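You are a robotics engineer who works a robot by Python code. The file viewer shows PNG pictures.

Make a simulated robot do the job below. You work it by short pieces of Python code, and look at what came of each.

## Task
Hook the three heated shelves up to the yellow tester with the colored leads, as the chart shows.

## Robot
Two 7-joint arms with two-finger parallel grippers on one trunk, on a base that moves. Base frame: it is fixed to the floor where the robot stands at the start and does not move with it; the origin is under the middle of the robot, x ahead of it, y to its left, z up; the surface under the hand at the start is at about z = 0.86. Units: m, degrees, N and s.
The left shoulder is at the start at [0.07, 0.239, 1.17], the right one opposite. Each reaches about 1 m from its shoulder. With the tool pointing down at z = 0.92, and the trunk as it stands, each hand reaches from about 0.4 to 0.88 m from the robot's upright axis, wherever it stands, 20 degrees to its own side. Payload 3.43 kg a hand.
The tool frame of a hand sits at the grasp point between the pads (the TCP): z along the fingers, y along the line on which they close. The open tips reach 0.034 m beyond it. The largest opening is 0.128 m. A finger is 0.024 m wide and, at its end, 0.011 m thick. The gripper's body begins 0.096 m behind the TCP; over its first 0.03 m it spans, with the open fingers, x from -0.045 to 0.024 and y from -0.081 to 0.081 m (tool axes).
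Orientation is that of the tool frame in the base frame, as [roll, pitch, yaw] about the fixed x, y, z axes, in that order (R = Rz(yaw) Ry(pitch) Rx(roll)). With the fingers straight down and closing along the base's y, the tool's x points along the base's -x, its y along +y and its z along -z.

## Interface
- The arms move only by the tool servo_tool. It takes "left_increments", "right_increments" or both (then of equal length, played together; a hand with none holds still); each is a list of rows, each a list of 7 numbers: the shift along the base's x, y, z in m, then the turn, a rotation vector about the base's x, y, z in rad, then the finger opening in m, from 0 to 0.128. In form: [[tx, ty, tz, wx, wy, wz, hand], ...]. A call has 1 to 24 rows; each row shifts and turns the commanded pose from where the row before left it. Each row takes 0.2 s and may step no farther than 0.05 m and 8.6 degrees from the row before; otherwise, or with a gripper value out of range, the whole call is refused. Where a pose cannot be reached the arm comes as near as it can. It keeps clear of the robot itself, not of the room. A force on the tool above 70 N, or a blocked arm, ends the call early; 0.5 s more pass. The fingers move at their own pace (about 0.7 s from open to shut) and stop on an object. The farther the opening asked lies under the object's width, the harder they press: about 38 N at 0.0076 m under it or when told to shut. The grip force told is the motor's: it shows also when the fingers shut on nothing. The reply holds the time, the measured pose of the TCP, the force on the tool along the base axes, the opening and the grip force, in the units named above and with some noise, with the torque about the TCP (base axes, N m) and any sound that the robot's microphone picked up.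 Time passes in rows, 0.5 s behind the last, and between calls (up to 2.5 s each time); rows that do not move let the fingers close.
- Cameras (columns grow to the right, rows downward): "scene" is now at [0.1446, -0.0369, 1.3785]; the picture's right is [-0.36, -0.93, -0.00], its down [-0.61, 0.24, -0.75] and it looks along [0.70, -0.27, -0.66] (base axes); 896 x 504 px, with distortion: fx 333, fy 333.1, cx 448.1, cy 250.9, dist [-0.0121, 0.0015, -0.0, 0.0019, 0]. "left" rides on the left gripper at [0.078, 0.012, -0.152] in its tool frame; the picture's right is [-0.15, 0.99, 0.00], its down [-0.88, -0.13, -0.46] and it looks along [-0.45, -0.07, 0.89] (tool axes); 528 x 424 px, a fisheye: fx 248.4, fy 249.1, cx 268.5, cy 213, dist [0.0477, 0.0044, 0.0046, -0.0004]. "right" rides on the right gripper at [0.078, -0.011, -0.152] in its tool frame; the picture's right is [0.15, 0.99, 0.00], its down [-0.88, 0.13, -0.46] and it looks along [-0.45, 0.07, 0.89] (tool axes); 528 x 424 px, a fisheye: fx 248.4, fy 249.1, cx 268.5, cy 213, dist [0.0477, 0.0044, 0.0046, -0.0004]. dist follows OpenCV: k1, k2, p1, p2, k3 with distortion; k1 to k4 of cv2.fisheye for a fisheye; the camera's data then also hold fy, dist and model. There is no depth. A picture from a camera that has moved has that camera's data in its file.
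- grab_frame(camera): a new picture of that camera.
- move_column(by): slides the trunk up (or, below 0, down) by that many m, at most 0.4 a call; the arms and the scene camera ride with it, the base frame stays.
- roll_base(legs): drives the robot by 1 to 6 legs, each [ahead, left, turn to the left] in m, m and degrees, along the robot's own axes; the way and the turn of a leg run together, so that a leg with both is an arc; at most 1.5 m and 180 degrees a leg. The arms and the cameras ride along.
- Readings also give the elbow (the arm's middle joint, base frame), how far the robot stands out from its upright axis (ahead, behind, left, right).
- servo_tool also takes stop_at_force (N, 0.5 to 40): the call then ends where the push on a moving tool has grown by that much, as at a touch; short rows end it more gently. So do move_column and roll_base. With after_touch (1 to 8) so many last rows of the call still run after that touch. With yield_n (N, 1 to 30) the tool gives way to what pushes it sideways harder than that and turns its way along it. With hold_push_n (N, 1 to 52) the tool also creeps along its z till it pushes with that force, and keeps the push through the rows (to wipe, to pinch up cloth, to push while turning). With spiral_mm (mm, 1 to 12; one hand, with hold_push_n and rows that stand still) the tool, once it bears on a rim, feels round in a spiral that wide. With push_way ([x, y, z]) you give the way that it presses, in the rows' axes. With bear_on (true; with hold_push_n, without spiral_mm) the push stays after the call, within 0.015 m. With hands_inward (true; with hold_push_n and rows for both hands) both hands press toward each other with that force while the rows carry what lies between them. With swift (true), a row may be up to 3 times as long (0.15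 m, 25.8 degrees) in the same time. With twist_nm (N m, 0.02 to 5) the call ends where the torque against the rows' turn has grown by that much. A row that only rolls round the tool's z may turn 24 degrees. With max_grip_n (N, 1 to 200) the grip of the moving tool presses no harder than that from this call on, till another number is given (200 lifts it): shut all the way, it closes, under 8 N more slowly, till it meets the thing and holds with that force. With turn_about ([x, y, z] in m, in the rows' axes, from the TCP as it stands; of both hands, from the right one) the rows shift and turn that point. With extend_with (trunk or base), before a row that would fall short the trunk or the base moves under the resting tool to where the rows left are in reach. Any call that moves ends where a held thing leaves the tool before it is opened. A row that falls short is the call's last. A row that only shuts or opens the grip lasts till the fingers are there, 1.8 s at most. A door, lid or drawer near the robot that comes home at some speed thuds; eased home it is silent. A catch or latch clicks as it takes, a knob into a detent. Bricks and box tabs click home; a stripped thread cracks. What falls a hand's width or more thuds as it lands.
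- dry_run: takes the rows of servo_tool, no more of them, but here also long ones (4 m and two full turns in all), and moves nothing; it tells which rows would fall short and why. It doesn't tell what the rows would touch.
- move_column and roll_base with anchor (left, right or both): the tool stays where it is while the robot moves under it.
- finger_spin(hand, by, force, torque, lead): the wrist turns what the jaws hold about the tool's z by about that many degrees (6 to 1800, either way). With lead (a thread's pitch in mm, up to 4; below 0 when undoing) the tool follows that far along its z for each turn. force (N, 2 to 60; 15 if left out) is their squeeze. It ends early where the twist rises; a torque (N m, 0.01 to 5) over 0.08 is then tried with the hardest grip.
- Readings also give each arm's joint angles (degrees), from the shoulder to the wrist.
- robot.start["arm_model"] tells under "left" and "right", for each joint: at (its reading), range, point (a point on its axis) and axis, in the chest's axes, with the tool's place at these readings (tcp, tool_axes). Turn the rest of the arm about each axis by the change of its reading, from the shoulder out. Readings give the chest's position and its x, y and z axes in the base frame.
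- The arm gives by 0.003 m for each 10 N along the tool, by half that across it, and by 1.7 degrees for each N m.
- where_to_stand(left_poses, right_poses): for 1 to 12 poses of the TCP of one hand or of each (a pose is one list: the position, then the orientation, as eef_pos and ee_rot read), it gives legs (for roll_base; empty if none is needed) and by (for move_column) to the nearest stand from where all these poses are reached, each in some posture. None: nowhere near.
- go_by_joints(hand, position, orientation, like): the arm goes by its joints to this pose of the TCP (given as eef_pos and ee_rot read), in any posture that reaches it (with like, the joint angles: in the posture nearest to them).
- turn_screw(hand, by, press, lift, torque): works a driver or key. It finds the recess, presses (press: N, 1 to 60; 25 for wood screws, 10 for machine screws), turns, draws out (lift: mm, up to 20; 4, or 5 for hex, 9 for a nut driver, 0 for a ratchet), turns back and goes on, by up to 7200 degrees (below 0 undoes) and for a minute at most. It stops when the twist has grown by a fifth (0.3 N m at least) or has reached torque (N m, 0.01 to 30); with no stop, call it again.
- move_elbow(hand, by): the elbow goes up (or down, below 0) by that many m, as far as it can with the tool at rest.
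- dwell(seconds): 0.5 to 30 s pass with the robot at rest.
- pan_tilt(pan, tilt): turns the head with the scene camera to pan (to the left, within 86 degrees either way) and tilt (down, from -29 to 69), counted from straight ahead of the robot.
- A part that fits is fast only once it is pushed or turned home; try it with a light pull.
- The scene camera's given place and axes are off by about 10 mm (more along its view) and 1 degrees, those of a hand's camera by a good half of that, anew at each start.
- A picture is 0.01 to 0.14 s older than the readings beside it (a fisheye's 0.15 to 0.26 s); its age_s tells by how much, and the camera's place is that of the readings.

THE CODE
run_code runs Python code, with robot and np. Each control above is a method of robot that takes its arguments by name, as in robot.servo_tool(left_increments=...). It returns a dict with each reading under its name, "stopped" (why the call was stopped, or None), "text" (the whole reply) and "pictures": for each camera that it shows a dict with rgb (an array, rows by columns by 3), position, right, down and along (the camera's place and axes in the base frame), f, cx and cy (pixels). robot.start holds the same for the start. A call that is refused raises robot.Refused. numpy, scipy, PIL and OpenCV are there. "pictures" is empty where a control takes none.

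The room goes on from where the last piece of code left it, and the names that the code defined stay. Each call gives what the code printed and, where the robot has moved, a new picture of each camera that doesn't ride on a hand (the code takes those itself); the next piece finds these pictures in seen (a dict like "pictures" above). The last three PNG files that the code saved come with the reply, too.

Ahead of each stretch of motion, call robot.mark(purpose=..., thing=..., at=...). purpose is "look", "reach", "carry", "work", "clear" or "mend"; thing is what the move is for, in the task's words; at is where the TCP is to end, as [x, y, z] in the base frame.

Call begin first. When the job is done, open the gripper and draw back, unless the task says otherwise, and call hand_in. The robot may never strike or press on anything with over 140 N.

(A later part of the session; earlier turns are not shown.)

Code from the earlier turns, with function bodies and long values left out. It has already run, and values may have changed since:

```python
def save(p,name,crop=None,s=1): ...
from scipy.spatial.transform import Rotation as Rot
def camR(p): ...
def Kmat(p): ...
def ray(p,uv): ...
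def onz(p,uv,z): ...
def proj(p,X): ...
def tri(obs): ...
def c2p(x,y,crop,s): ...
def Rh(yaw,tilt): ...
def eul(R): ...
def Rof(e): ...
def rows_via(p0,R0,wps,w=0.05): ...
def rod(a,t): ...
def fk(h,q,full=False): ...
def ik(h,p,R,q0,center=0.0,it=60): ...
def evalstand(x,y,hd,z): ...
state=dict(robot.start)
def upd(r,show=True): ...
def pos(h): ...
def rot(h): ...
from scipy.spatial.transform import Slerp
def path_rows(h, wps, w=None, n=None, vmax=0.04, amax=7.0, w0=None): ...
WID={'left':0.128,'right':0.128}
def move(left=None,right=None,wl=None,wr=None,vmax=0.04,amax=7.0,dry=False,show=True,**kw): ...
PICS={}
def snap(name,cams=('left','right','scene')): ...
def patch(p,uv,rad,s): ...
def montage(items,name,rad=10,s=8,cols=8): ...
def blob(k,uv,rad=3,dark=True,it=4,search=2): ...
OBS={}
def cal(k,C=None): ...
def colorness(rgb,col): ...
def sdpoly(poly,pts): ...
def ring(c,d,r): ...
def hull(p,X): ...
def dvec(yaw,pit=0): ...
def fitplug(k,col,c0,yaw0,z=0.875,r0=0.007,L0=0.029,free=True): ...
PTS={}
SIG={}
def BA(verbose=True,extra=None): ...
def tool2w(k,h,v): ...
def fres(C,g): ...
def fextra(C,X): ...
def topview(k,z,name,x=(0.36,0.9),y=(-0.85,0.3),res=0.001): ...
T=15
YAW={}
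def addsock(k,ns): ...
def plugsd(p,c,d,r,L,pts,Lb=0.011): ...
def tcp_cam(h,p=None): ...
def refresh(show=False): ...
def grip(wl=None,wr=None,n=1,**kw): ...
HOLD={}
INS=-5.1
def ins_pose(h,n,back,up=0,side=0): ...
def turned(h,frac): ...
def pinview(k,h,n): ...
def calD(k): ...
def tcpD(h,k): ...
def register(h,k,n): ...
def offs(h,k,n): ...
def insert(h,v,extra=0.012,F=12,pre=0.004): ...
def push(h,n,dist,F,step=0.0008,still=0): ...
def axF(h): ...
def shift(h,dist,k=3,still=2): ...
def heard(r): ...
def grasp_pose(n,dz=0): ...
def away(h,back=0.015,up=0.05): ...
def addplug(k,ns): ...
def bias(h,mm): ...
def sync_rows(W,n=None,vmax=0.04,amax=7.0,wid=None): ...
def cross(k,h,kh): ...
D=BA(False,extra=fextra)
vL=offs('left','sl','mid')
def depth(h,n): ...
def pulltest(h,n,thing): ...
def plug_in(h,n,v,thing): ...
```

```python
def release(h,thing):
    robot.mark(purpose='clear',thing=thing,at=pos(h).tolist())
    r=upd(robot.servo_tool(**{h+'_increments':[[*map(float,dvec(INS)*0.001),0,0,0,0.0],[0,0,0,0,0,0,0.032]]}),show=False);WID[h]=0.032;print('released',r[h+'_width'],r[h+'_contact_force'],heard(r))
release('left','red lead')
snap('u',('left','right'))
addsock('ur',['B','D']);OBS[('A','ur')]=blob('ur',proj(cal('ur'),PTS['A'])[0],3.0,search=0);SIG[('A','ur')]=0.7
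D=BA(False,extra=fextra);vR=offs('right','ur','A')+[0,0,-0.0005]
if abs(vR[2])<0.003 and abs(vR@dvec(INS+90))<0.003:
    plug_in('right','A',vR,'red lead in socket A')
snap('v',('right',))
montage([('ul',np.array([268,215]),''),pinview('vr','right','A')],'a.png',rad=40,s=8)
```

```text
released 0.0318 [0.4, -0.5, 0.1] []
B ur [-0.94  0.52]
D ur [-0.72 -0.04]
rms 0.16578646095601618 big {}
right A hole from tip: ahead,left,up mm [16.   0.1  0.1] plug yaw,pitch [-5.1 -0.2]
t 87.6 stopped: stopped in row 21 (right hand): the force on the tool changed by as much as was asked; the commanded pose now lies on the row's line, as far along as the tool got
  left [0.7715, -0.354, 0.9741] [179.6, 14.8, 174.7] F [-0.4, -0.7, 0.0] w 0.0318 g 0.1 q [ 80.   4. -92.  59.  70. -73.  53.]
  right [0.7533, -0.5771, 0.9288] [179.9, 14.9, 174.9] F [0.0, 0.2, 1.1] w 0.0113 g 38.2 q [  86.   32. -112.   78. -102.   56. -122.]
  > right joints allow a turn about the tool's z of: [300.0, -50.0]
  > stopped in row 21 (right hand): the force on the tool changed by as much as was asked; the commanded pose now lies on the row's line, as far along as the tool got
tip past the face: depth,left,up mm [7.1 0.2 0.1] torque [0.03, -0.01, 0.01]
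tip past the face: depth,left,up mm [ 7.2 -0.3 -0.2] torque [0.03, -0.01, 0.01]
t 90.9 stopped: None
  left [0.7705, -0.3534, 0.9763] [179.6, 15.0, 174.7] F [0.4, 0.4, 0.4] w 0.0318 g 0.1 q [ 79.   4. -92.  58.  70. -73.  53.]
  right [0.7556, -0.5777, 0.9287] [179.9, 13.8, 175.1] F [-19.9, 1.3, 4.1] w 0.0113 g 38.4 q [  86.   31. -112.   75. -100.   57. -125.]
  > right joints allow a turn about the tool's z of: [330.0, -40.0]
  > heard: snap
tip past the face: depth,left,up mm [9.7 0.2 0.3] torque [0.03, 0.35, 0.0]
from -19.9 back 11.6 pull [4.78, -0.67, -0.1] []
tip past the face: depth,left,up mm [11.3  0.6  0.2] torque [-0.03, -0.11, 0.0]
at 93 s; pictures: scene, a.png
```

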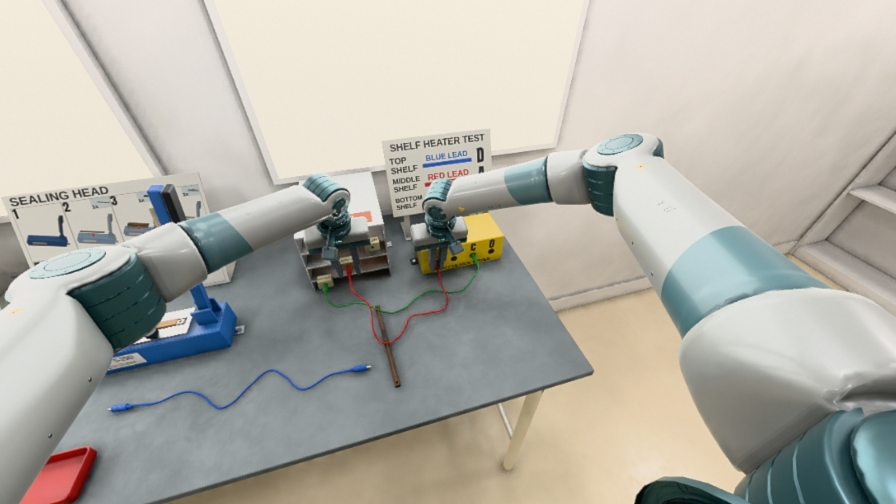

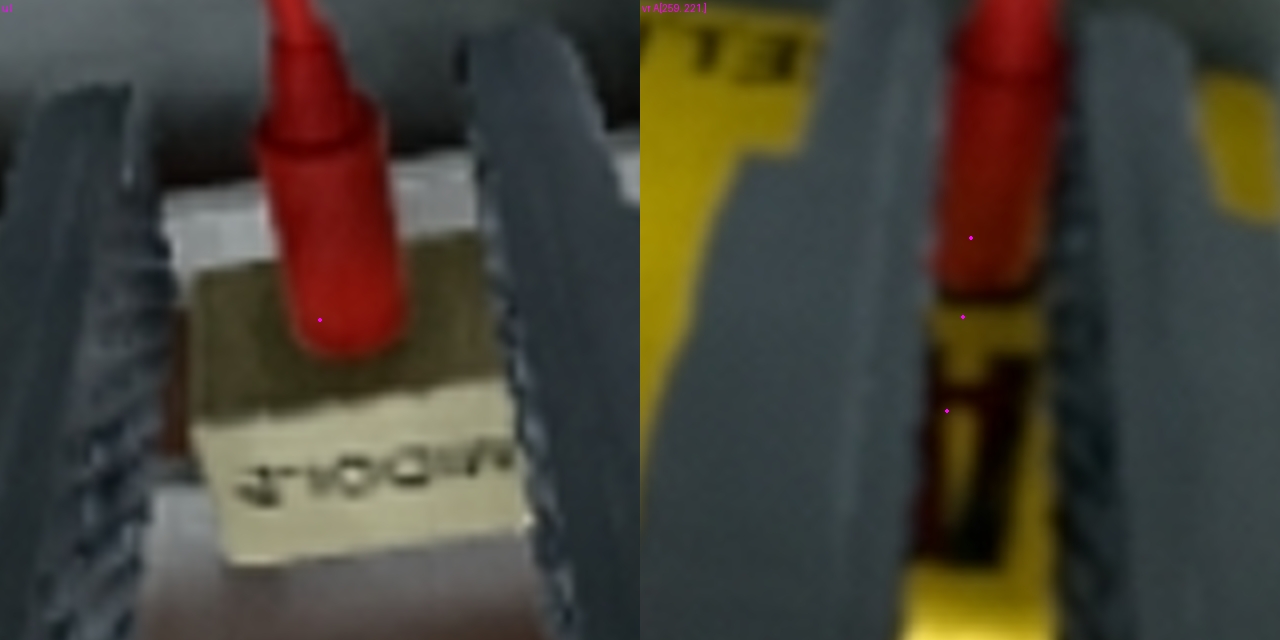

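```python
release('right','red lead');snap('w',('right',));refresh()
YAW.update(bL=78.7,bR=-99.8)
def grasp_pose(n,dz=0):
    p=PTS[n]-dvec(YAW[n])*0.0125;p[2]=0.897+dz;return (p,Rh(YAW[n],T))
W={'left':[away('left'),((0.63,-0.22,1.07),Rh(15,T)),((0.59,-0.02,1.05),Rh(50,T)),((0.635,0.11,0.99),Rh(76,T)),grasp_pose('bL',0.025)],
'right':[away('right'),((0.66,-0.55,1.04),Rh(-25,T)),((0.59,-0.43,1.04),Rh(-65,T)),((0.56,-0.33,0.99),Rh(-96,T)),grasp_pose('bR',0.025)]}
WID.update(left=0.034,right=0.034)
a=sync_rows(W);t=robot.dry_run(**a)['text'];print(t)
if t.startswith('every row'):
    robot.mark(purpose='reach',thing='blue lead',at=grasp_pose('bL')[0].tolist())
    r=upd(robot.servo_tool(**a))
    snap('x');refresh(True);print(W['left'][-1][0],W['right'][-1][0])
    save(PICS['xl'],'a.png',s=2);save(PICS['xr'],'b.png',s=2)
montage([('wr',np.array([264,215]),'')],'c.png',rad=45,s=6)
```

```text
released 0.0323 [0.0, -0.2, 0.0] []
24 gap [0.229 0.229 0.229 0.23  0.24  0.257 0.28  0.304 0.326 0.344 0.358 0.37  0.381 0.39  0.398 0.406 0.414 0.422 0.43  0.437 0.443 0.446 0.448 0.448
 0.448] max step 0.03908041486674674
every row is in reach
t 99.8 stopped: None
  left [0.6421, 0.1235, 0.9215] [-179.8, 15.2, -101.0] F [-0.5, -0.1, 0.0] w 0.0344 g 0.1 q [ 73.  52. -92.  87.  66. -80. 119.]
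  right [0.5576, -0.315, 0.925] [-179.5, 15.5, 80.4] F [0.1, 0.8, -0.4] w 0.0343 g 0.0 q [  83.    4. -110.   85.  -94.   85.    3.]
  > left joints allow a turn about the tool's z of: [290.0, -60.0]
  > right joints allow a turn about the tool's z of: [170.0, -170.0]
left cam tcp [0.6429 0.1234 0.9221] [-179.68   15.17 -101.18] diff mm [ 0.8 -0.1  0.6]
right cam tcp [ 0.5576 -0.3144  0.9246] [-179.53   15.53   80.31] diff mm [-0.   0.6 -0.4]
[0.6405 0.1248 0.922 ] [ 0.558  -0.3154  0.922 ]
at 100 s; pictures: scene, a.png, b.png, c.png
```

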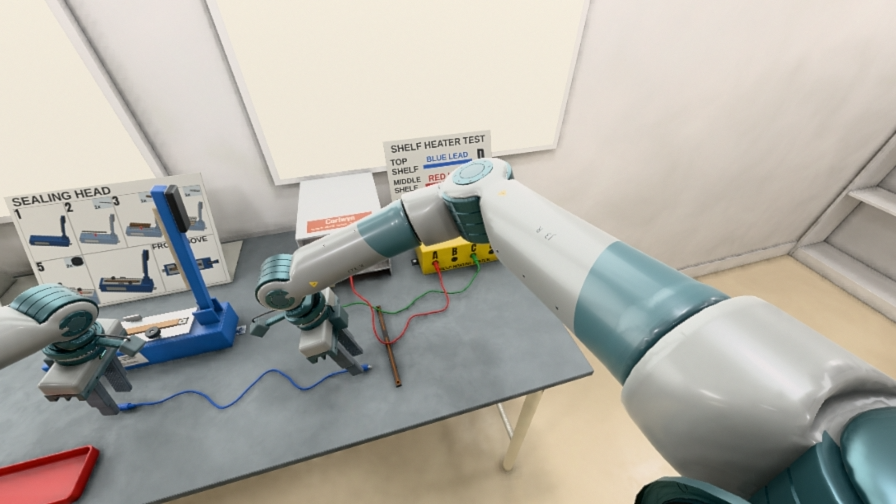

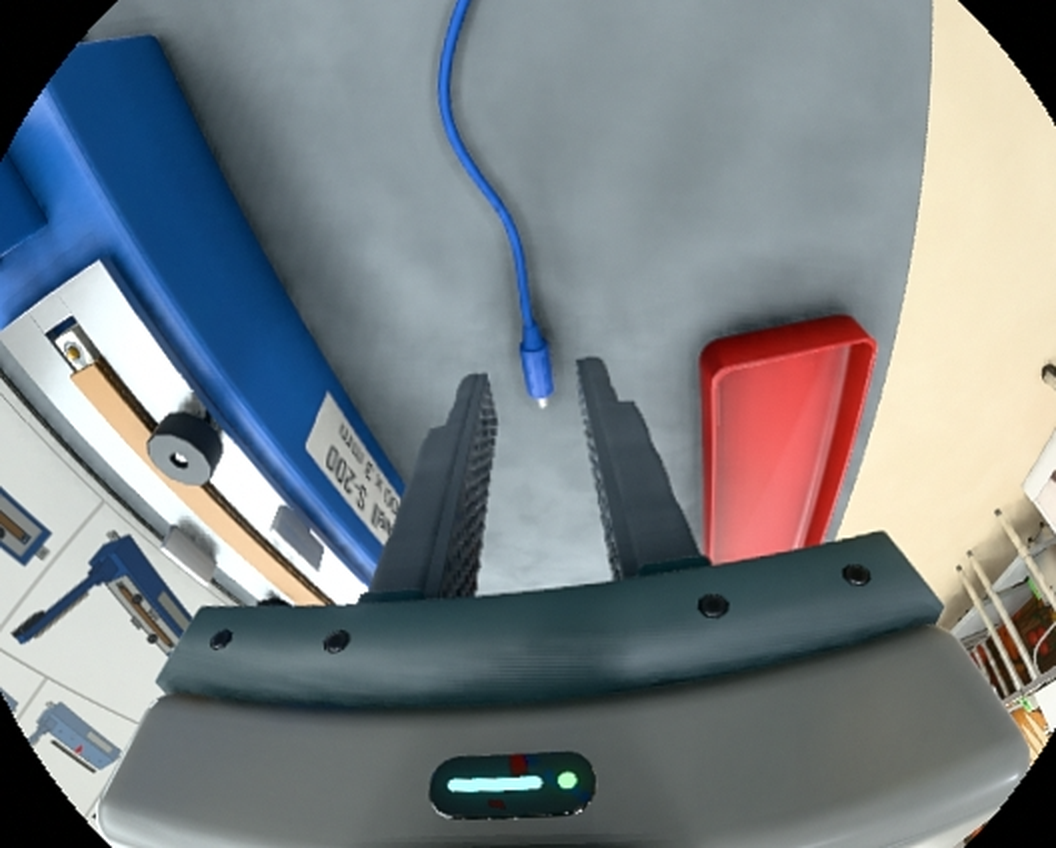

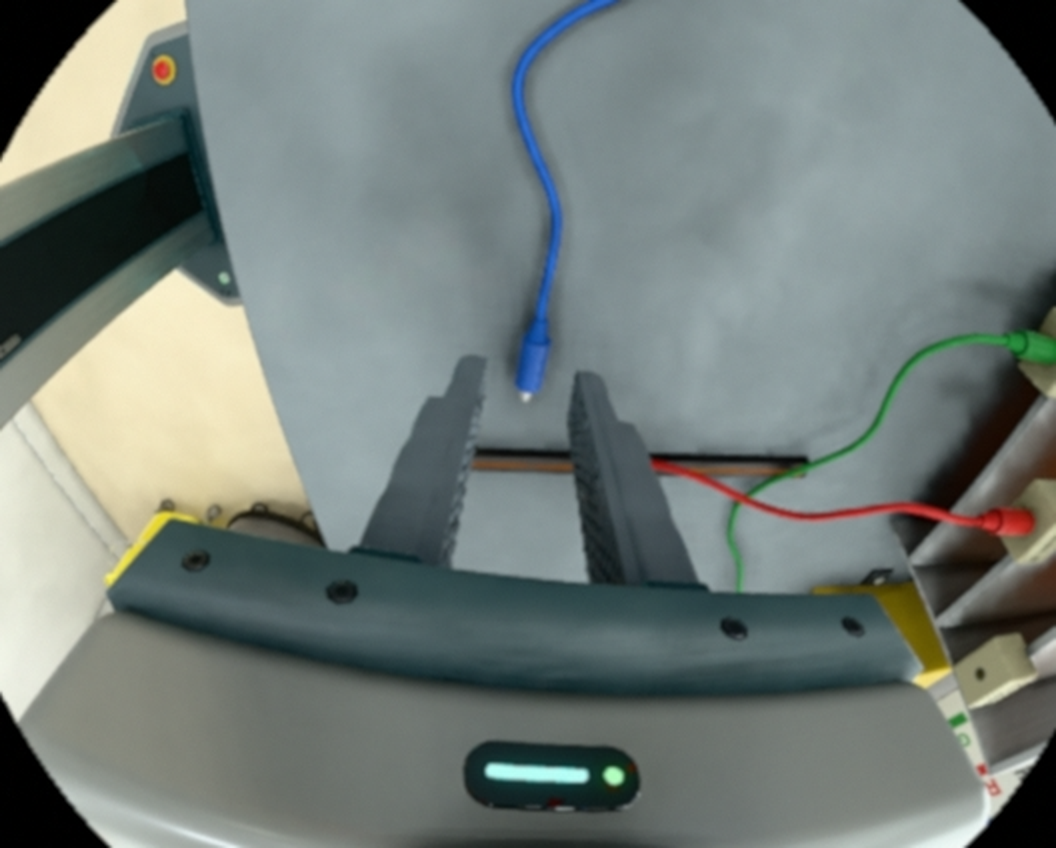

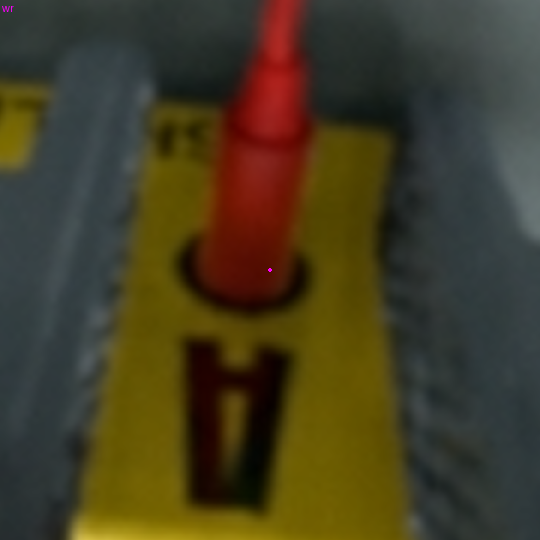

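```python
it=addplug('xl',['bL'])+addplug('xr',['bR'])+addsock('xr',['top']);montage(it,'b.png',rad=30,s=5)
D=BA(False,extra=fextra);print({n:PTS[n] for n in('bL','bR','top','D')})
for h in('left','right'):
    P,R=tcpD(h,'x'+h[0]);print(P,pos(h));state[h+'_eef_pos']=0.5*(P+W[h][-1][0])
    state[h+'_ee_rot']=eul(Slerp([0,1],Rot.from_matrix([rot(h),W[h][-1][1]]))(0.5).as_matrix())
move(left=[grasp_pose('bL',0.0)],right=[grasp_pose('bR',0.0)],vmax=0.008,stop_at_force=3)
print(grasp_pose('bL')[0],grasp_pose('bR')[0])
refresh(True)
snap('y',('left','right'))
it=addplug('yl',['bL'])+addplug('yr',['bR'])+addsock('yr',['top'])
montage(it[:2],'a.png',rad=45,s=7);montage(it[2:],'b.png',rad=15,s=7)
D=BA(False,extra=fextra);register('left','yl','bL');register('right','yr','bR')
```

```text
bL xl [1.6 0.1 0. ] 78.6
bR xr [0.2 1.  0. ] -100.1
top xr [ 0.45 -0.05]
rms 0.16606686614515948 big {}
{'bL': array([0.6432, 0.137 , 0.8646]), 'bR': array([ 0.556 , -0.3276,  0.8647]), 'top': array([ 0.793, -0.423,  0.993]), 'D': array([ 0.7654, -0.7469,  0.8988])}
[0.6419 0.1235 0.922 ] [0.6429 0.1234 0.9221]
[ 0.5575 -0.3149  0.9247] [ 0.5576 -0.3144  0.9246]
t 101.6 stopped: None
  left [0.6397, 0.1269, 0.8973] [-179.8, 15.2, -101.0] F [-0.2, -0.6, 0.5] w 0.0344 g 0.2 q [ 70.  51. -92.  85.  64. -78. 119.]
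  right [0.5584, -0.3158, 0.9004] [180.0, 15.2, 80.3] F [-0.5, 0.9, -0.2] w 0.0343 g 0.2 q [  81.    3. -111.   83.  -96.   83.    2.]
  > left joints allow a turn about the tool's z of: [290.0, -60.0]
  > right joints allow a turn about the tool's z of: [170.0, -170.0]
[0.6408 0.1248 0.897 ] [ 0.5581 -0.3153  0.897 ]
left cam tcp [0.6401 0.1247 0.8967] [-179.77   15.1  -101.26] diff mm [ 0.4 -2.2 -0.6]
right cam tcp [ 0.5581 -0.3152  0.8983] [-179.95   15.16   80.27] diff mm [-0.3  0.6 -2.1]
bL yl [-1.  -1.2  0. ] 78.9
bR yr [-0.4  1.2  0. ] -99.8
top yr [-0.49 -0.46]
rms 0.16652303276955277 big {}
left centre in tool [-3.2  0.  34.9] tcp [0.6406 0.1251 0.8972]
right centre in tool [-2.8 -0.3 36.3] tcp [ 0.5584 -0.3156  0.8988]
at 102 s; pictures: scene, a.png, b.png
```

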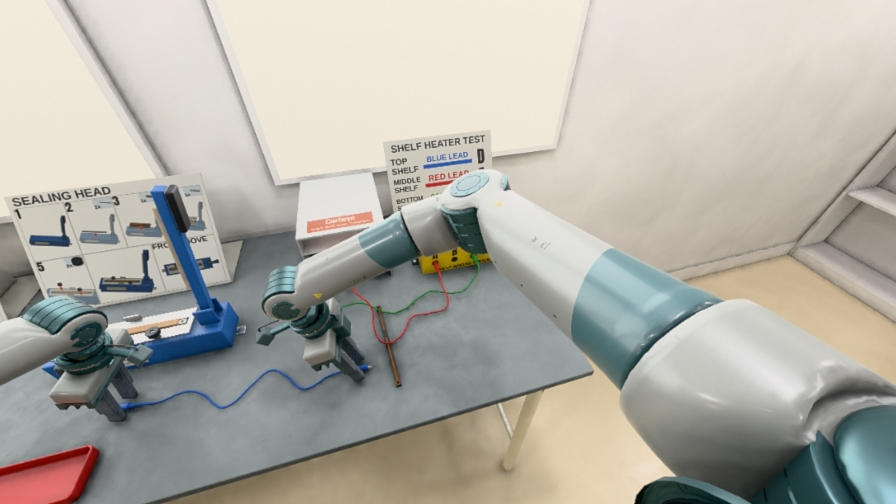

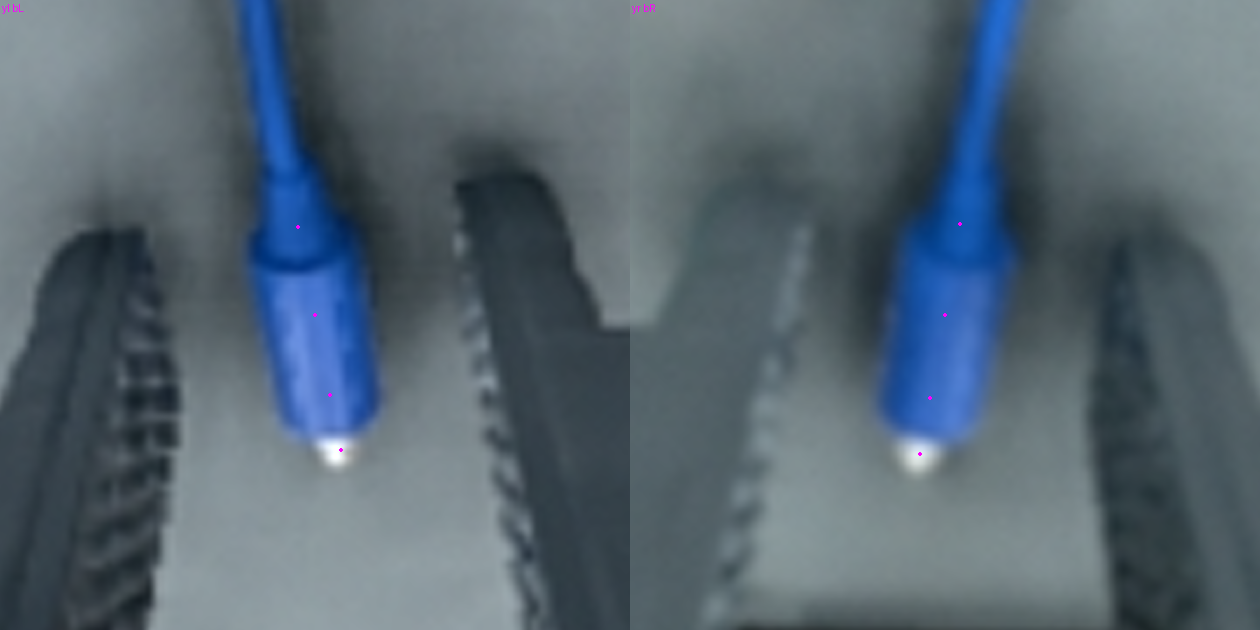

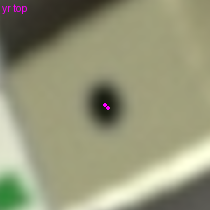

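```python
r=upd(robot.servo_tool(left_increments=[[0,0,-0.0007,0,0,0,0.034],[0,0,0,0,0,0,0.028],[0,0,0,0,0,0,0.022],[0,0,0,0,0,0,0.0]],right_increments=[[0,0,-0.003,0,0,0,0.034],[0,0,0,0,0,0,0.028],[0,0,0,0,0,0,0.022],[0,0,0,0,0,0,0.0]]))
WID.update(left=0.0,right=0.0)
snap('z',('left','right'));refresh(True)
addsock('zr',['top']);D=BA(False,extra=fextra)
register('left','zl','bL');register('right','zr','bR');bias('left',2.0);bias('right',1.6)
montage([pinview('zl','left','bL'),pinview('zr','right','bR')],'a.png',rad=35,s=9)
W={'left':[(pos('left')+[-0.006,-0.005,0.10],turned('left',0.08)),((0.59,-0.01,1.09),turned('left',0.38)),((0.575,-0.19,1.12),turned('left',0.68)),((0.63,-0.37,1.125),turned('left',0.95)),ins_pose('left','top',0.07,0.07)],
'right':[(pos('right')+[0,0,0.10],turned('right',0.08)),((0.54,-0.43,1.08),turned('right',0.38)),((0.55,-0.57,1.09),turned('right',0.68)),((0.61,-0.705,1.06),turned('right',0.95)),ins_pose('right','D',0.07,0.085)]}
print(W['left'][-1][0],W['right'][-1][0])
a=sync_rows(W);print(robot.dry_run(**a)['text'])
print(robot.dry_run(left_increments=rows_via(pos('left'),rot('left'),W['left']+[ins_pose('left','top',-0.02)],0.0))['text'])
```

```text
t 102.9 stopped: None
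  left [0.6397, 0.1267, 0.8974] [-180.0, 15.0, -101.1] F [-0.8, 0.1, -0.2] w 0.0113 g 37.7 q [ 70.  51. -92.  85.  65. -78. 118.]
  right [0.5565, -0.3149, 0.8961] [-179.9, 15.5, 80.2] F [-0.4, -0.1, 0.0] w 0.0116 g 38.6 q [  81.    3. -111.   82.  -96.   83.    2.]
  > left joints allow a turn about the tool's z of: [290.0, -60.0]
  > right joints allow a turn about the tool's z of: [170.0, -170.0]
left cam tcp [0.6403 0.125  0.897 ] [-179.89   15.   -101.14] diff mm [ 0.6 -1.7 -0.4]
right cam tcp [ 0.5573 -0.3134  0.8953] [-179.83   15.46   80.29] diff mm [ 0.8  1.5 -0.8]
top zr [ 1.06 -0.4 ]
rms 0.16628028134152115 big {}
left centre in tool [-3.5 -0.4 34.8] tcp [0.6403 0.125  0.897 ]
right centre in tool [-5.1  1.6 33.5] tcp [ 0.5568 -0.3137  0.8953]
[ 0.6886 -0.4136  1.0936] [ 0.6595 -0.7374  1.0129]
24 gap [0.446 0.446 0.445 0.443 0.44  0.437 0.434 0.431 0.428 0.424 0.418 0.412 0.404 0.396 0.388 0.381 0.373 0.365 0.358 0.351 0.345 0.341 0.338 0.336
 0.335] max step 0.0373903252801026
every row is in reach
left hand would fall short: row 3, 4, 5, 6 (row 3: the arm would meet the other arm; short by 0.004 m and 1.0 degrees; another posture of the arm reaches the last pose; with extend_with the robot looks for a place from which the rows are in reach)
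at 103 s; pictures: scene, a.png
```

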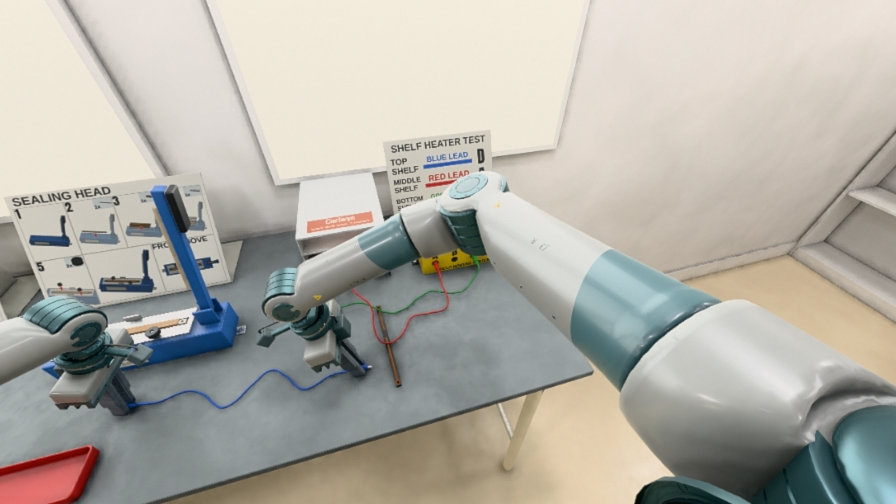

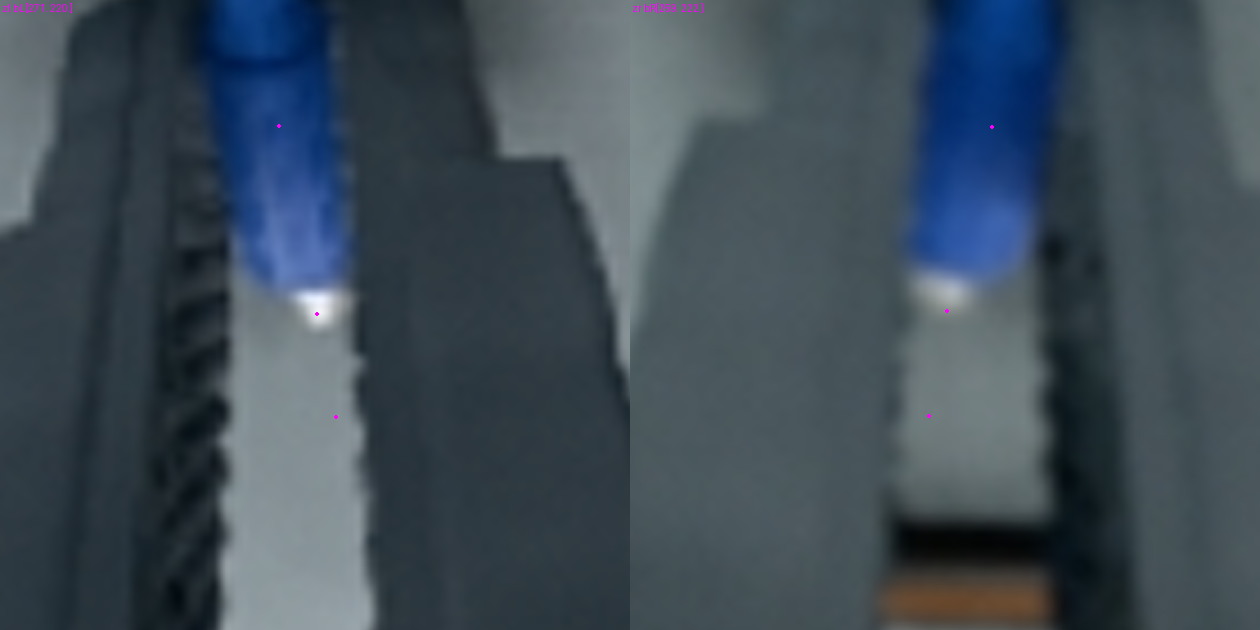

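```python
robot.mark(purpose='carry',thing='blue lead',at=W['left'][-1][0].tolist())
r=upd(robot.servo_tool(**a))
snap('A');refresh(True)
save(PICS['Al'],'a.png',s=2);save(PICS['Ar'],'b.png',s=2)
wl=[ins_pose('left','top',0.03,0.02),ins_pose('left','top',0.015),ins_pose('left','top',-0.02)]
wr=[ins_pose('right','D',0.03,0.025),ins_pose('right','D',0.015),ins_pose('right','D',-0.02)]
move(left=wl,right=wr,vmax=0.02,dry=True)
```

```text
t 109.1 stopped: None
  left [0.6882, -0.4118, 1.0933] [179.9, 15.0, 174.9] F [0.4, 0.3, 0.5] w 0.0113 g 37.9 q [ 87.   4. -88.  79.  73. -86.  70.]
  right [0.6614, -0.7398, 1.0133] [179.9, 15.1, 175.1] F [0.4, 0.0, 0.1] w 0.0116 g 38.4 q [  95.   57. -112.   98. -102.   61. -130.]
  > left joints allow a turn about the tool's z of: [240.0, -130.0]
  > right joints allow a turn about the tool's z of: [300.0, -40.0]
left cam tcp [ 0.6873 -0.4124  1.0927] [179.83  14.88 174.88] diff mm [-0.9 -0.6 -0.6]
right cam tcp [ 0.6606 -0.7401  1.012 ] [179.98  15.21 175.02] diff mm [-0.8 -0.3 -1.3]
10 every row is in reach
at 109 s; pictures: scene, a.png, b.png
```

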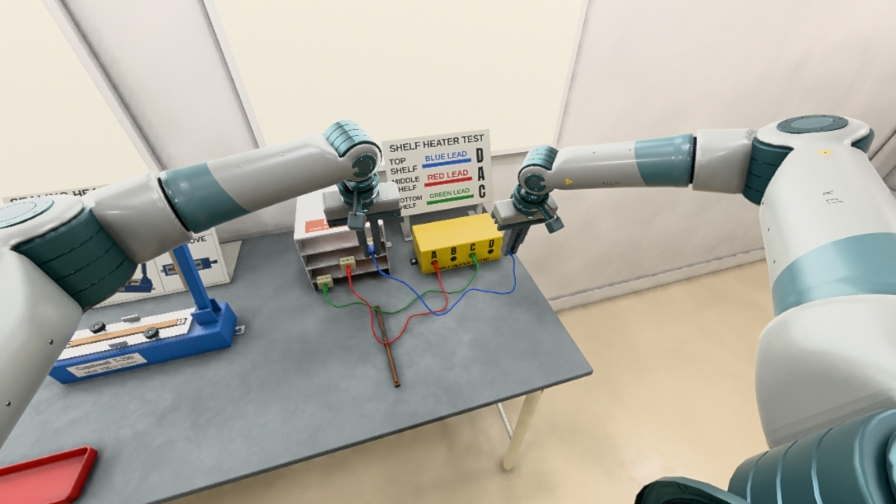

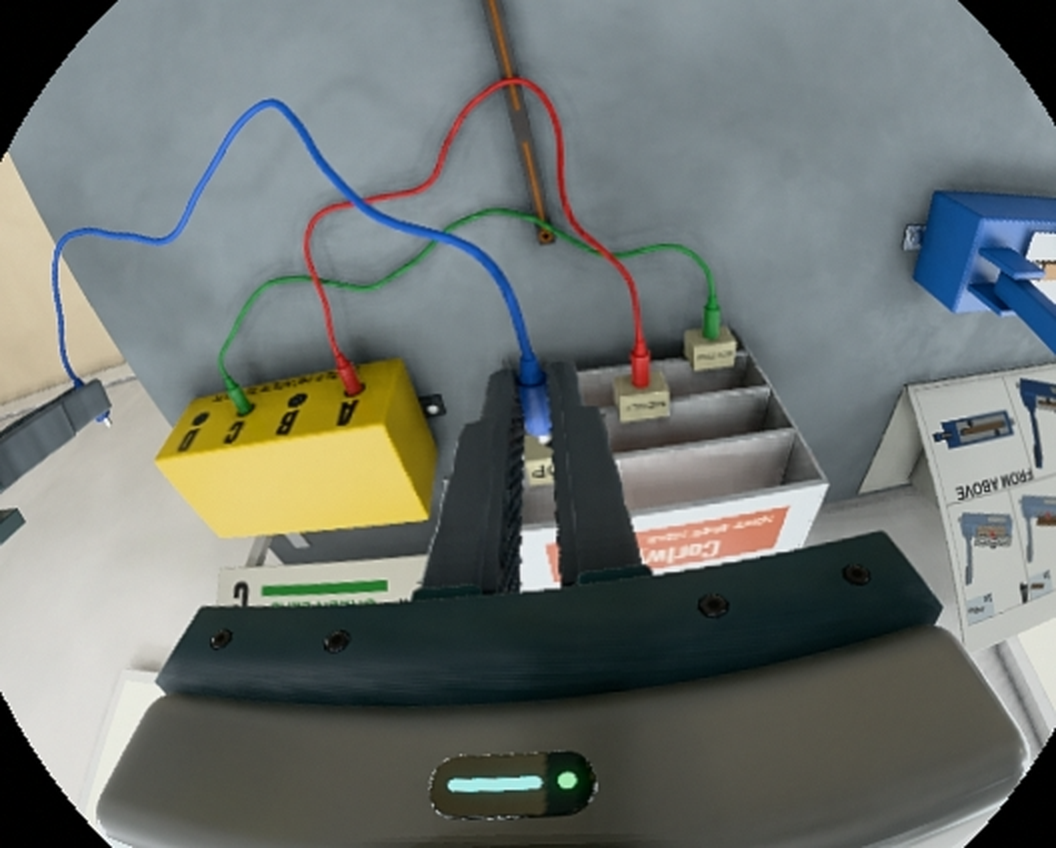

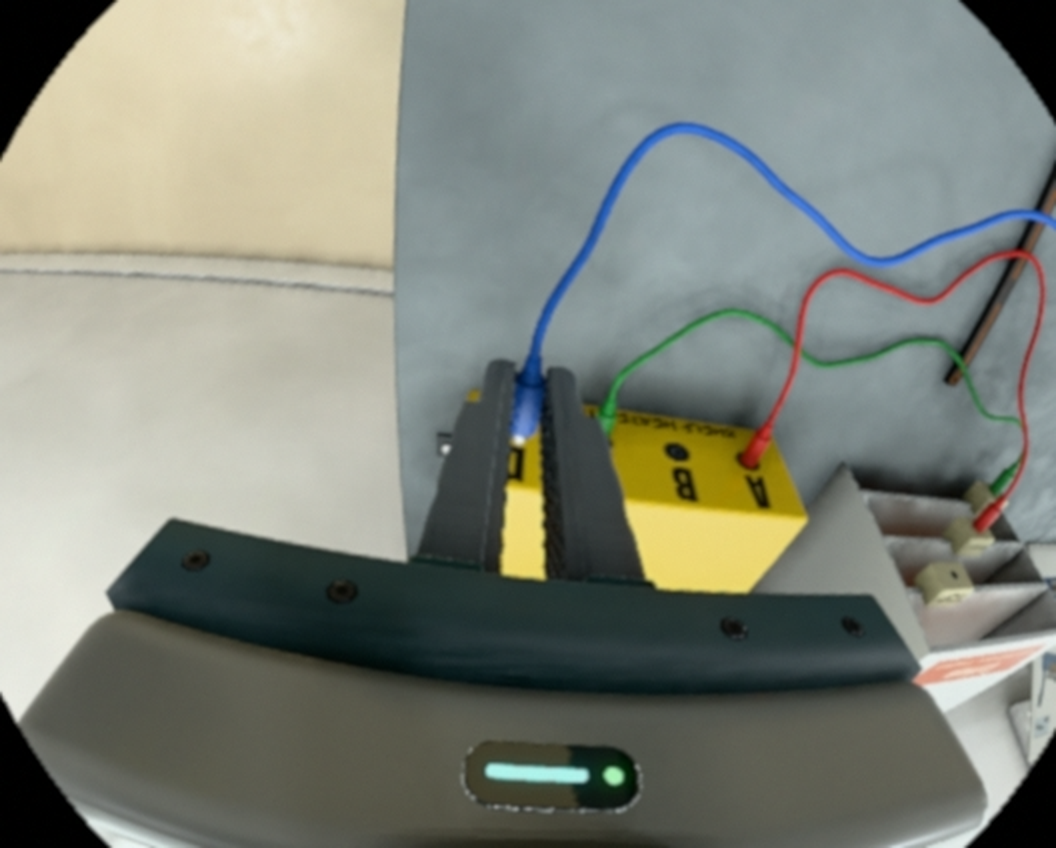

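```python
addsock('Al',['B','D']);addsock('Ar',['B','top'])
D=BA(False,extra=fextra)
for h in('left','right'): state[h+'_eef_pos']=tcpD(h,'A'+h[0])[0]
wl=[ins_pose('left','top',0.03,0.02),ins_pose('left','top',0.015)]
wr=[ins_pose('right','D',0.03,0.025),ins_pose('right','D',0.015)]
robot.mark(purpose='carry',thing='blue lead',at=wl[-1][0].tolist())
move(left=wl,right=wr,vmax=0.018)
snap('B');refresh(True);print(wl[-1][0],wr[-1][0])
save(PICS['Bl'],'a.png',s=2);save(PICS['Br'],'b.png',s=2)
montage([pinview('Bl','left','top'),pinview('Br','right','D')],'c.png',rad=30,s=10)
```

```text
B Al [-0.51 -0.12]
D Al [-0.64 -0.31]
B Ar [-0.77 -0.04]
top Ar [-0.58  0.18]
rms 0.16610655705311822 big {}
t 111.3 stopped: None
  left [0.7442, -0.4189, 1.0247] [-179.6, 15.1, 175.0] F [-1.0, 0.1, -0.4] w 0.0113 g 37.3 q [ 83.  -1. -91.  62.  71. -77.  60.]
  right [0.7153, -0.7437, 0.9284] [179.9, 15.1, 175.0] F [-0.1, 0.7, -0.1] w 0.0116 g 38.6 q [  87.   49. -114.   81. -100.   52. -136.]
  > left joints allow a turn about the tool's z of: [230.0, -120.0]
  > right joints allow a turn about the tool's z of: [310.0, -30.0]
left cam tcp [ 0.7447 -0.419   1.0241] [-179.56   15.02  175.12] diff mm [ 0.5 -0.1 -0.6]
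right cam tcp [ 0.7151 -0.7425  0.9282] [180.    15.16 174.99] diff mm [-0.2  1.2 -0.2]
[ 0.7435 -0.4185  1.0235] [ 0.7142 -0.7423  0.9279]
at 111 s; pictures: scene, a.png, b.png, c.png
```

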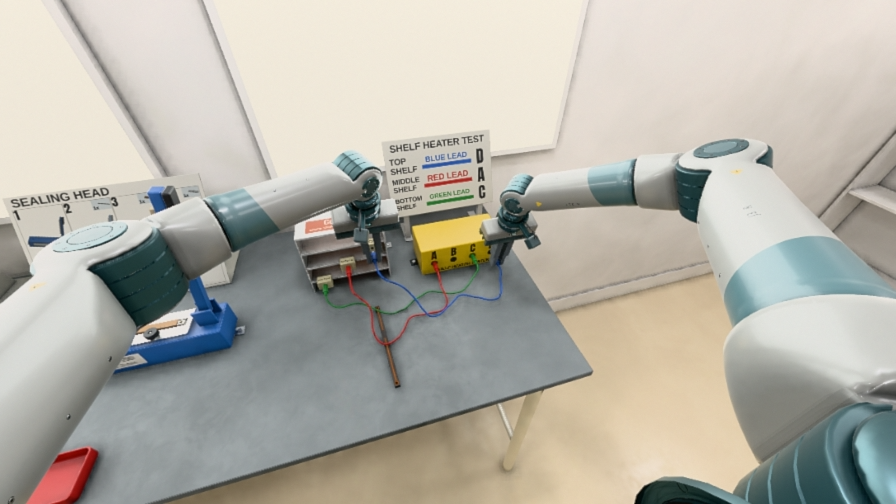

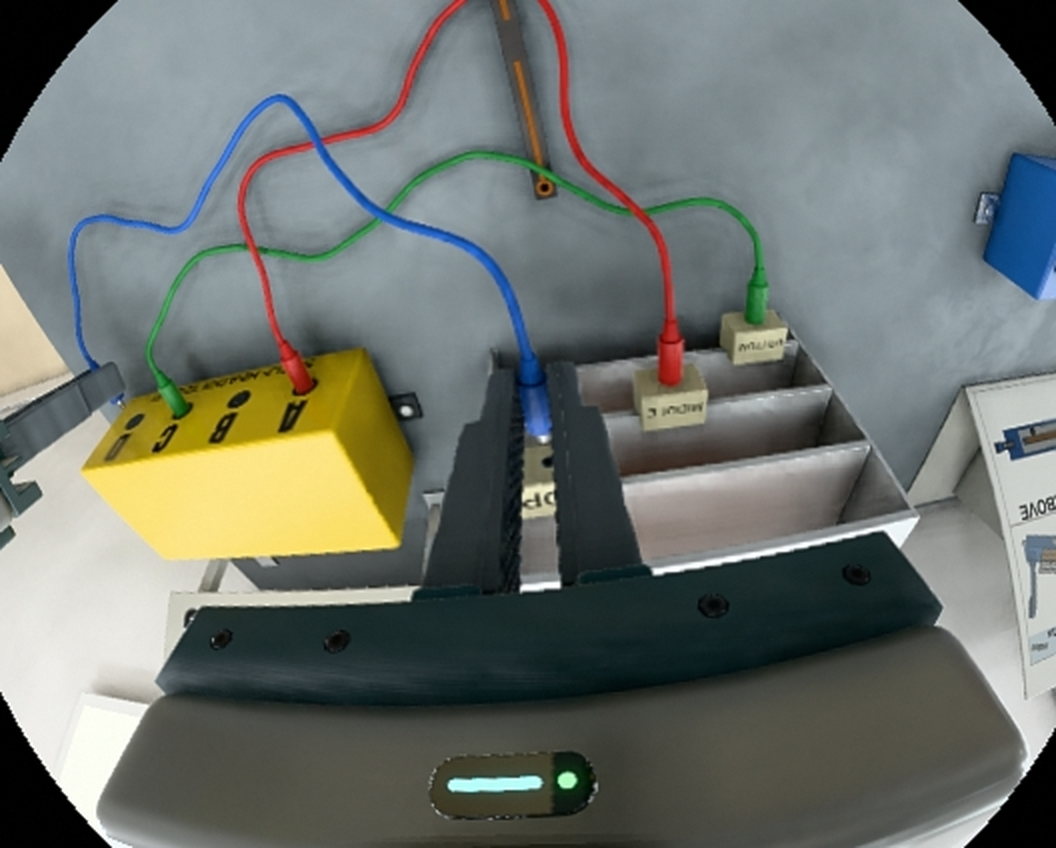

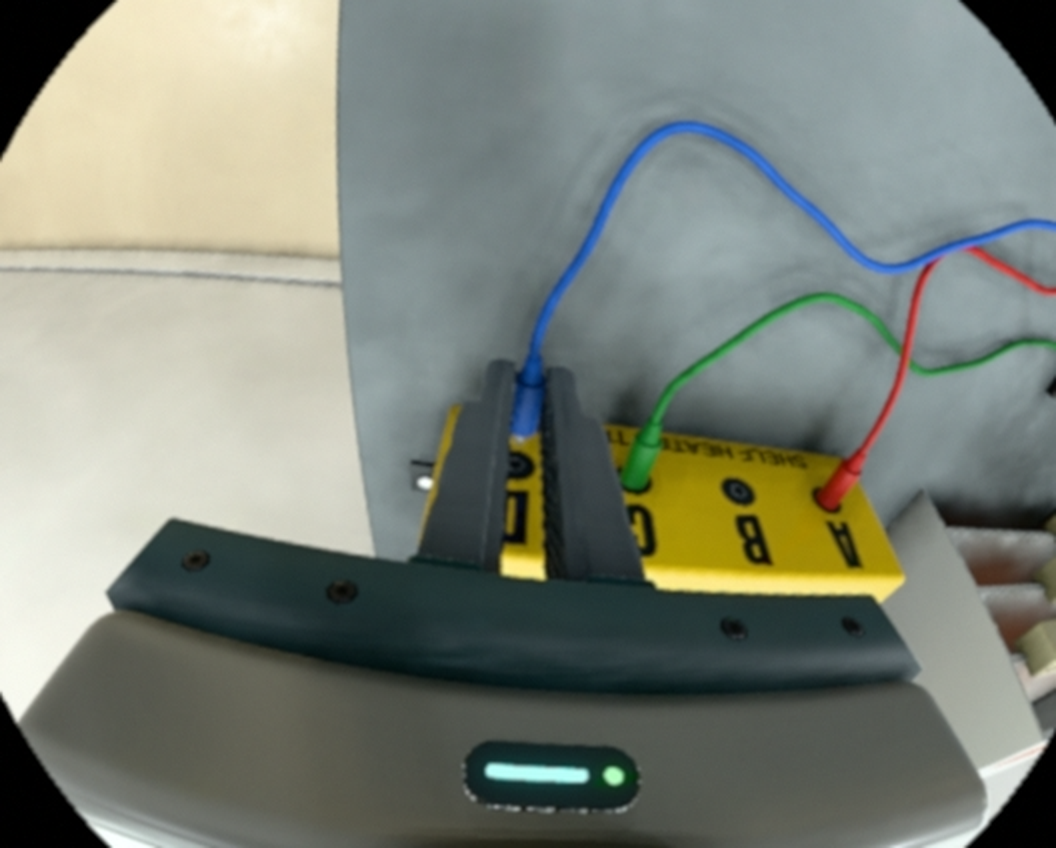

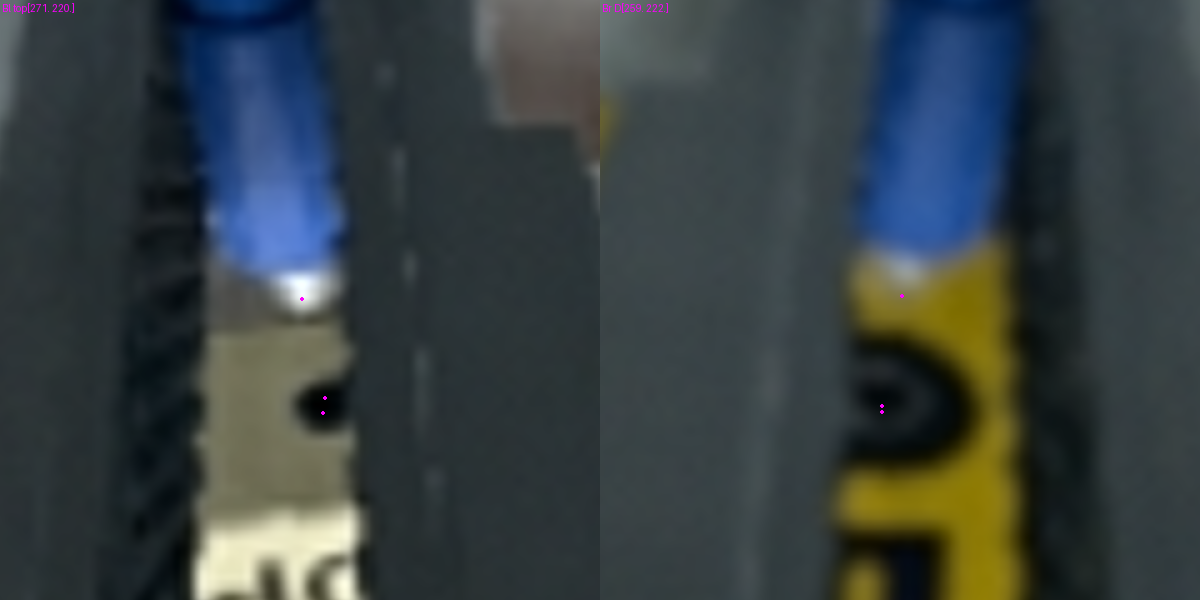

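```python
addsock('Bl',['B','D']);addsock('Br',['B'])
OBS[('top','Bl')]=np.array([271+(329-300)/10,220+(406-300)/10]);OBS[('D','Br')]=blob('Br',(257.0,232.0),3.0,search=0);SIG[('D','Br')]=0.7
D=BA(False,extra=fextra)
vL=offs('left','Bl','top');vR=offs('right','Br','D')
if abs(vL[2])<0.003 and abs(vL@dvec(INS+90))<0.003:
    plug_in('left','top',vL,'blue lead in the top shelf')
snap('C',('left','right'))
montage([pinview('Cl','left','top'),pinview('Cr','right','D')],'a.png',rad=30,s=10)
```

```text
B Bl [-0.15  0.95]
D Bl [-0.05  0.89]
B Br [-0.14 -0.48]
rms 0.16685537276368811 big {}
left top hole from tip: ahead,left,up mm [14.1  0.5 -0. ] plug yaw,pitch [-5. -0.]
right D hole from tip: ahead,left,up mm [14.  -0.1 -0.4] plug yaw,pitch [-5.  -0.3]
t 116.1 stopped: stopped in row 20 (left hand): the force on the tool changed by as much as was asked; the commanded pose now lies on the row's line, as far along as the tool got
  left [0.7672, -0.4202, 1.0233] [-179.4, 14.8, 175.0] F [-0.1, 0.3, -1.0] w 0.0114 g 38.0 q [ 82.  -3. -90.  54.  72. -76.  54.]
  right [0.7155, -0.7439, 0.9283] [179.9, 15.1, 175.0] F [0.3, -0.7, -0.5] w 0.0116 g 38.3 q [  87.   49. -114.   81. -100.   52. -136.]
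  > left joints allow a turn about the tool's z of: [220.0, -120.0]
  > stopped in row 20 (left hand): the force on the tool changed by as much as was asked; the commanded pose now lies on the row's line, as far along as the tool got
tip past the face: depth,left,up mm [ 5.3 -1.4 -1.4] torque [-0.03, 0.02, 0.0]
tip past the face: depth,left,up mm [ 5.6 -1.6 -1.1] torque [-0.03, 0.02, 0.0]
t 119.3 stopped: None
  left [0.7697, -0.4215, 1.0234] [179.9, 13.8, 174.7] F [-23.0, 4.5, 2.0] w 0.0114 g 38.1 q [ 82.  -5. -90.  49.  73. -77.  51.]
  right [0.7126, -0.742, 0.931] [180.0, 15.2, 175.1] F [0.2, 0.3, -0.3] w 0.0116 g 38.1 q [  86.   48. -114.   80. -100.   52. -137.]
  > left joints allow a turn about the tool's z of: [220.0, -130.0]
  > heard: snap
tip past the face: depth,left,up mm [ 9.3 -0.1  0.1] torque [0.11, 0.52, 0.1]
from -23.3 back 13.2 pull [4.05, -1.5, -1.33] []
tip past the face: depth,left,up mm [ 9.9 -0.1 -1.3] torque [-0.03, -0.07, -0.04]
at 121 s; pictures: scene, a.png
```

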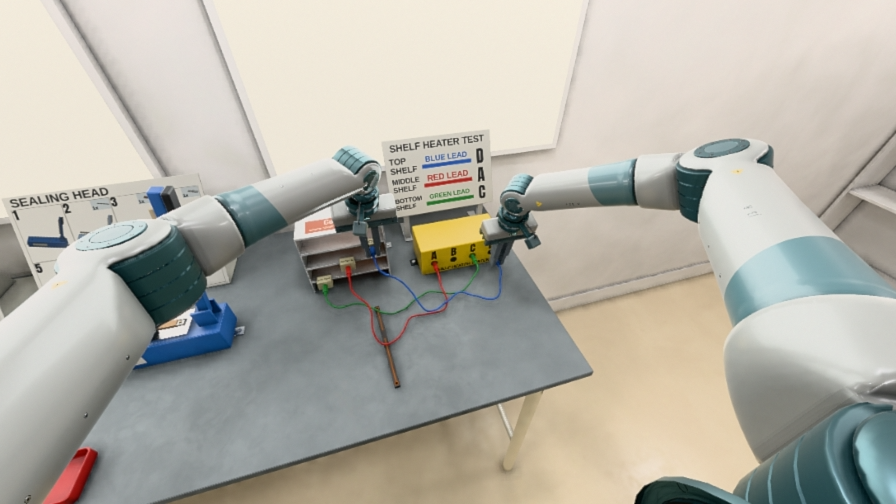

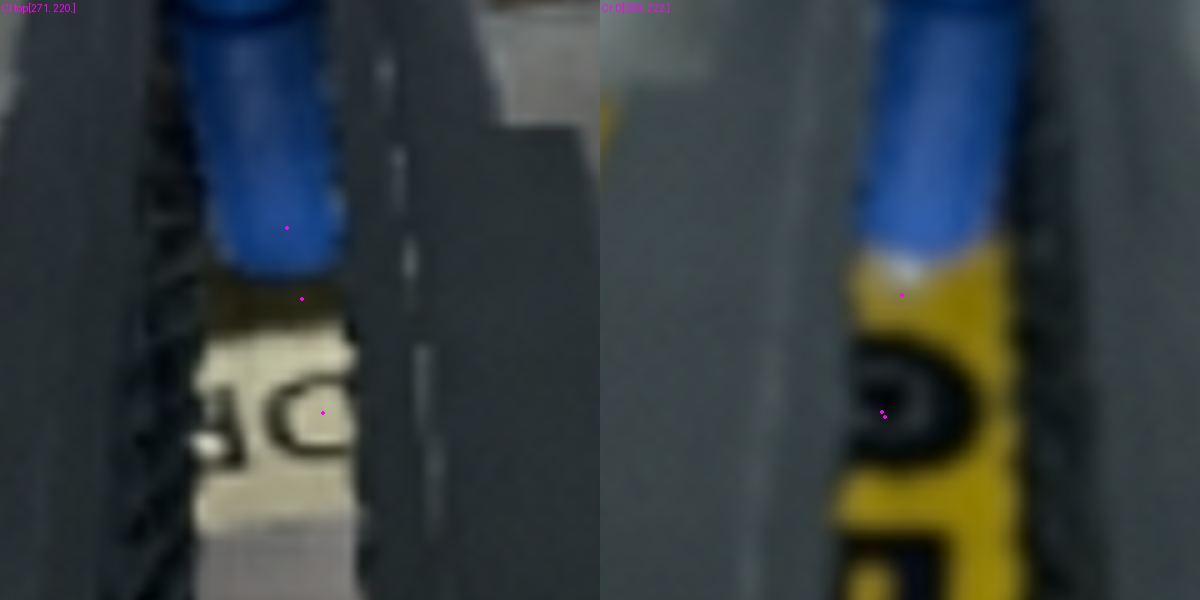

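```python
release('left','blue lead')
snap('E',('left','right'))
addsock('Er',['B']);OBS[('D','Er')]=blob('Er',(257.0,232.0),3.0,search=0);SIG[('D','Er')]=0.7
D=BA(False,extra=fextra);vR=offs('right','Er','D')
if abs(vR[2])<0.003 and abs(vR@dvec(INS+90))<0.003:
    plug_in('right','D',vR,'blue lead in socket D')
snap('F',('right',))
montage([('El',np.array([268,215]),''),pinview('Fr','right','D')],'a.png',rad=40,s=8)
```

```text
released 0.0315 [-0.6, -0.3, 0.0] []
B Er [-0.2   1.21]
rms 0.16737995576392134 big {}
right D hole from tip: ahead,left,up mm [14.3 -0.  -0.9] plug yaw,pitch [-5.  -0.3]
t 124.3 stopped: stopped in row 11 (right hand): the force on the tool changed by as much as was asked; the commanded pose now lies on the row's line, as far along as the tool got
  left [0.7671, -0.421, 1.0243] [-179.8, 15.3, 174.8] F [-0.1, 0.2, 0.0] w 0.0315 g 0.1 q [ 82.  -3. -90.  54.  71. -76.  54.]
  right [0.7292, -0.7449, 0.93] [-180.0, 15.3, 175.0] F [-0.5, -1.1, 1.3] w 0.0116 g 38.3 q [  86.   47. -113.   77.  -98.   52. -139.]
  > right joints allow a turn about the tool's z of: [310.0, -30.0]
  > stopped in row 11 (right hand): the force on the tool changed by as much as was asked; the commanded pose now lies on the row's line, as far along as the tool got
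tip past the face: depth,left,up mm [ 0.3 -0.7 -0.7] torque [-0.04, -0.08, -0.04]
tip past the face: depth,left,up mm [ 0.8 -0.7 -0.2] torque [-0.04, -0.08, -0.04]
at 124 s; pictures: scene, a.png
```

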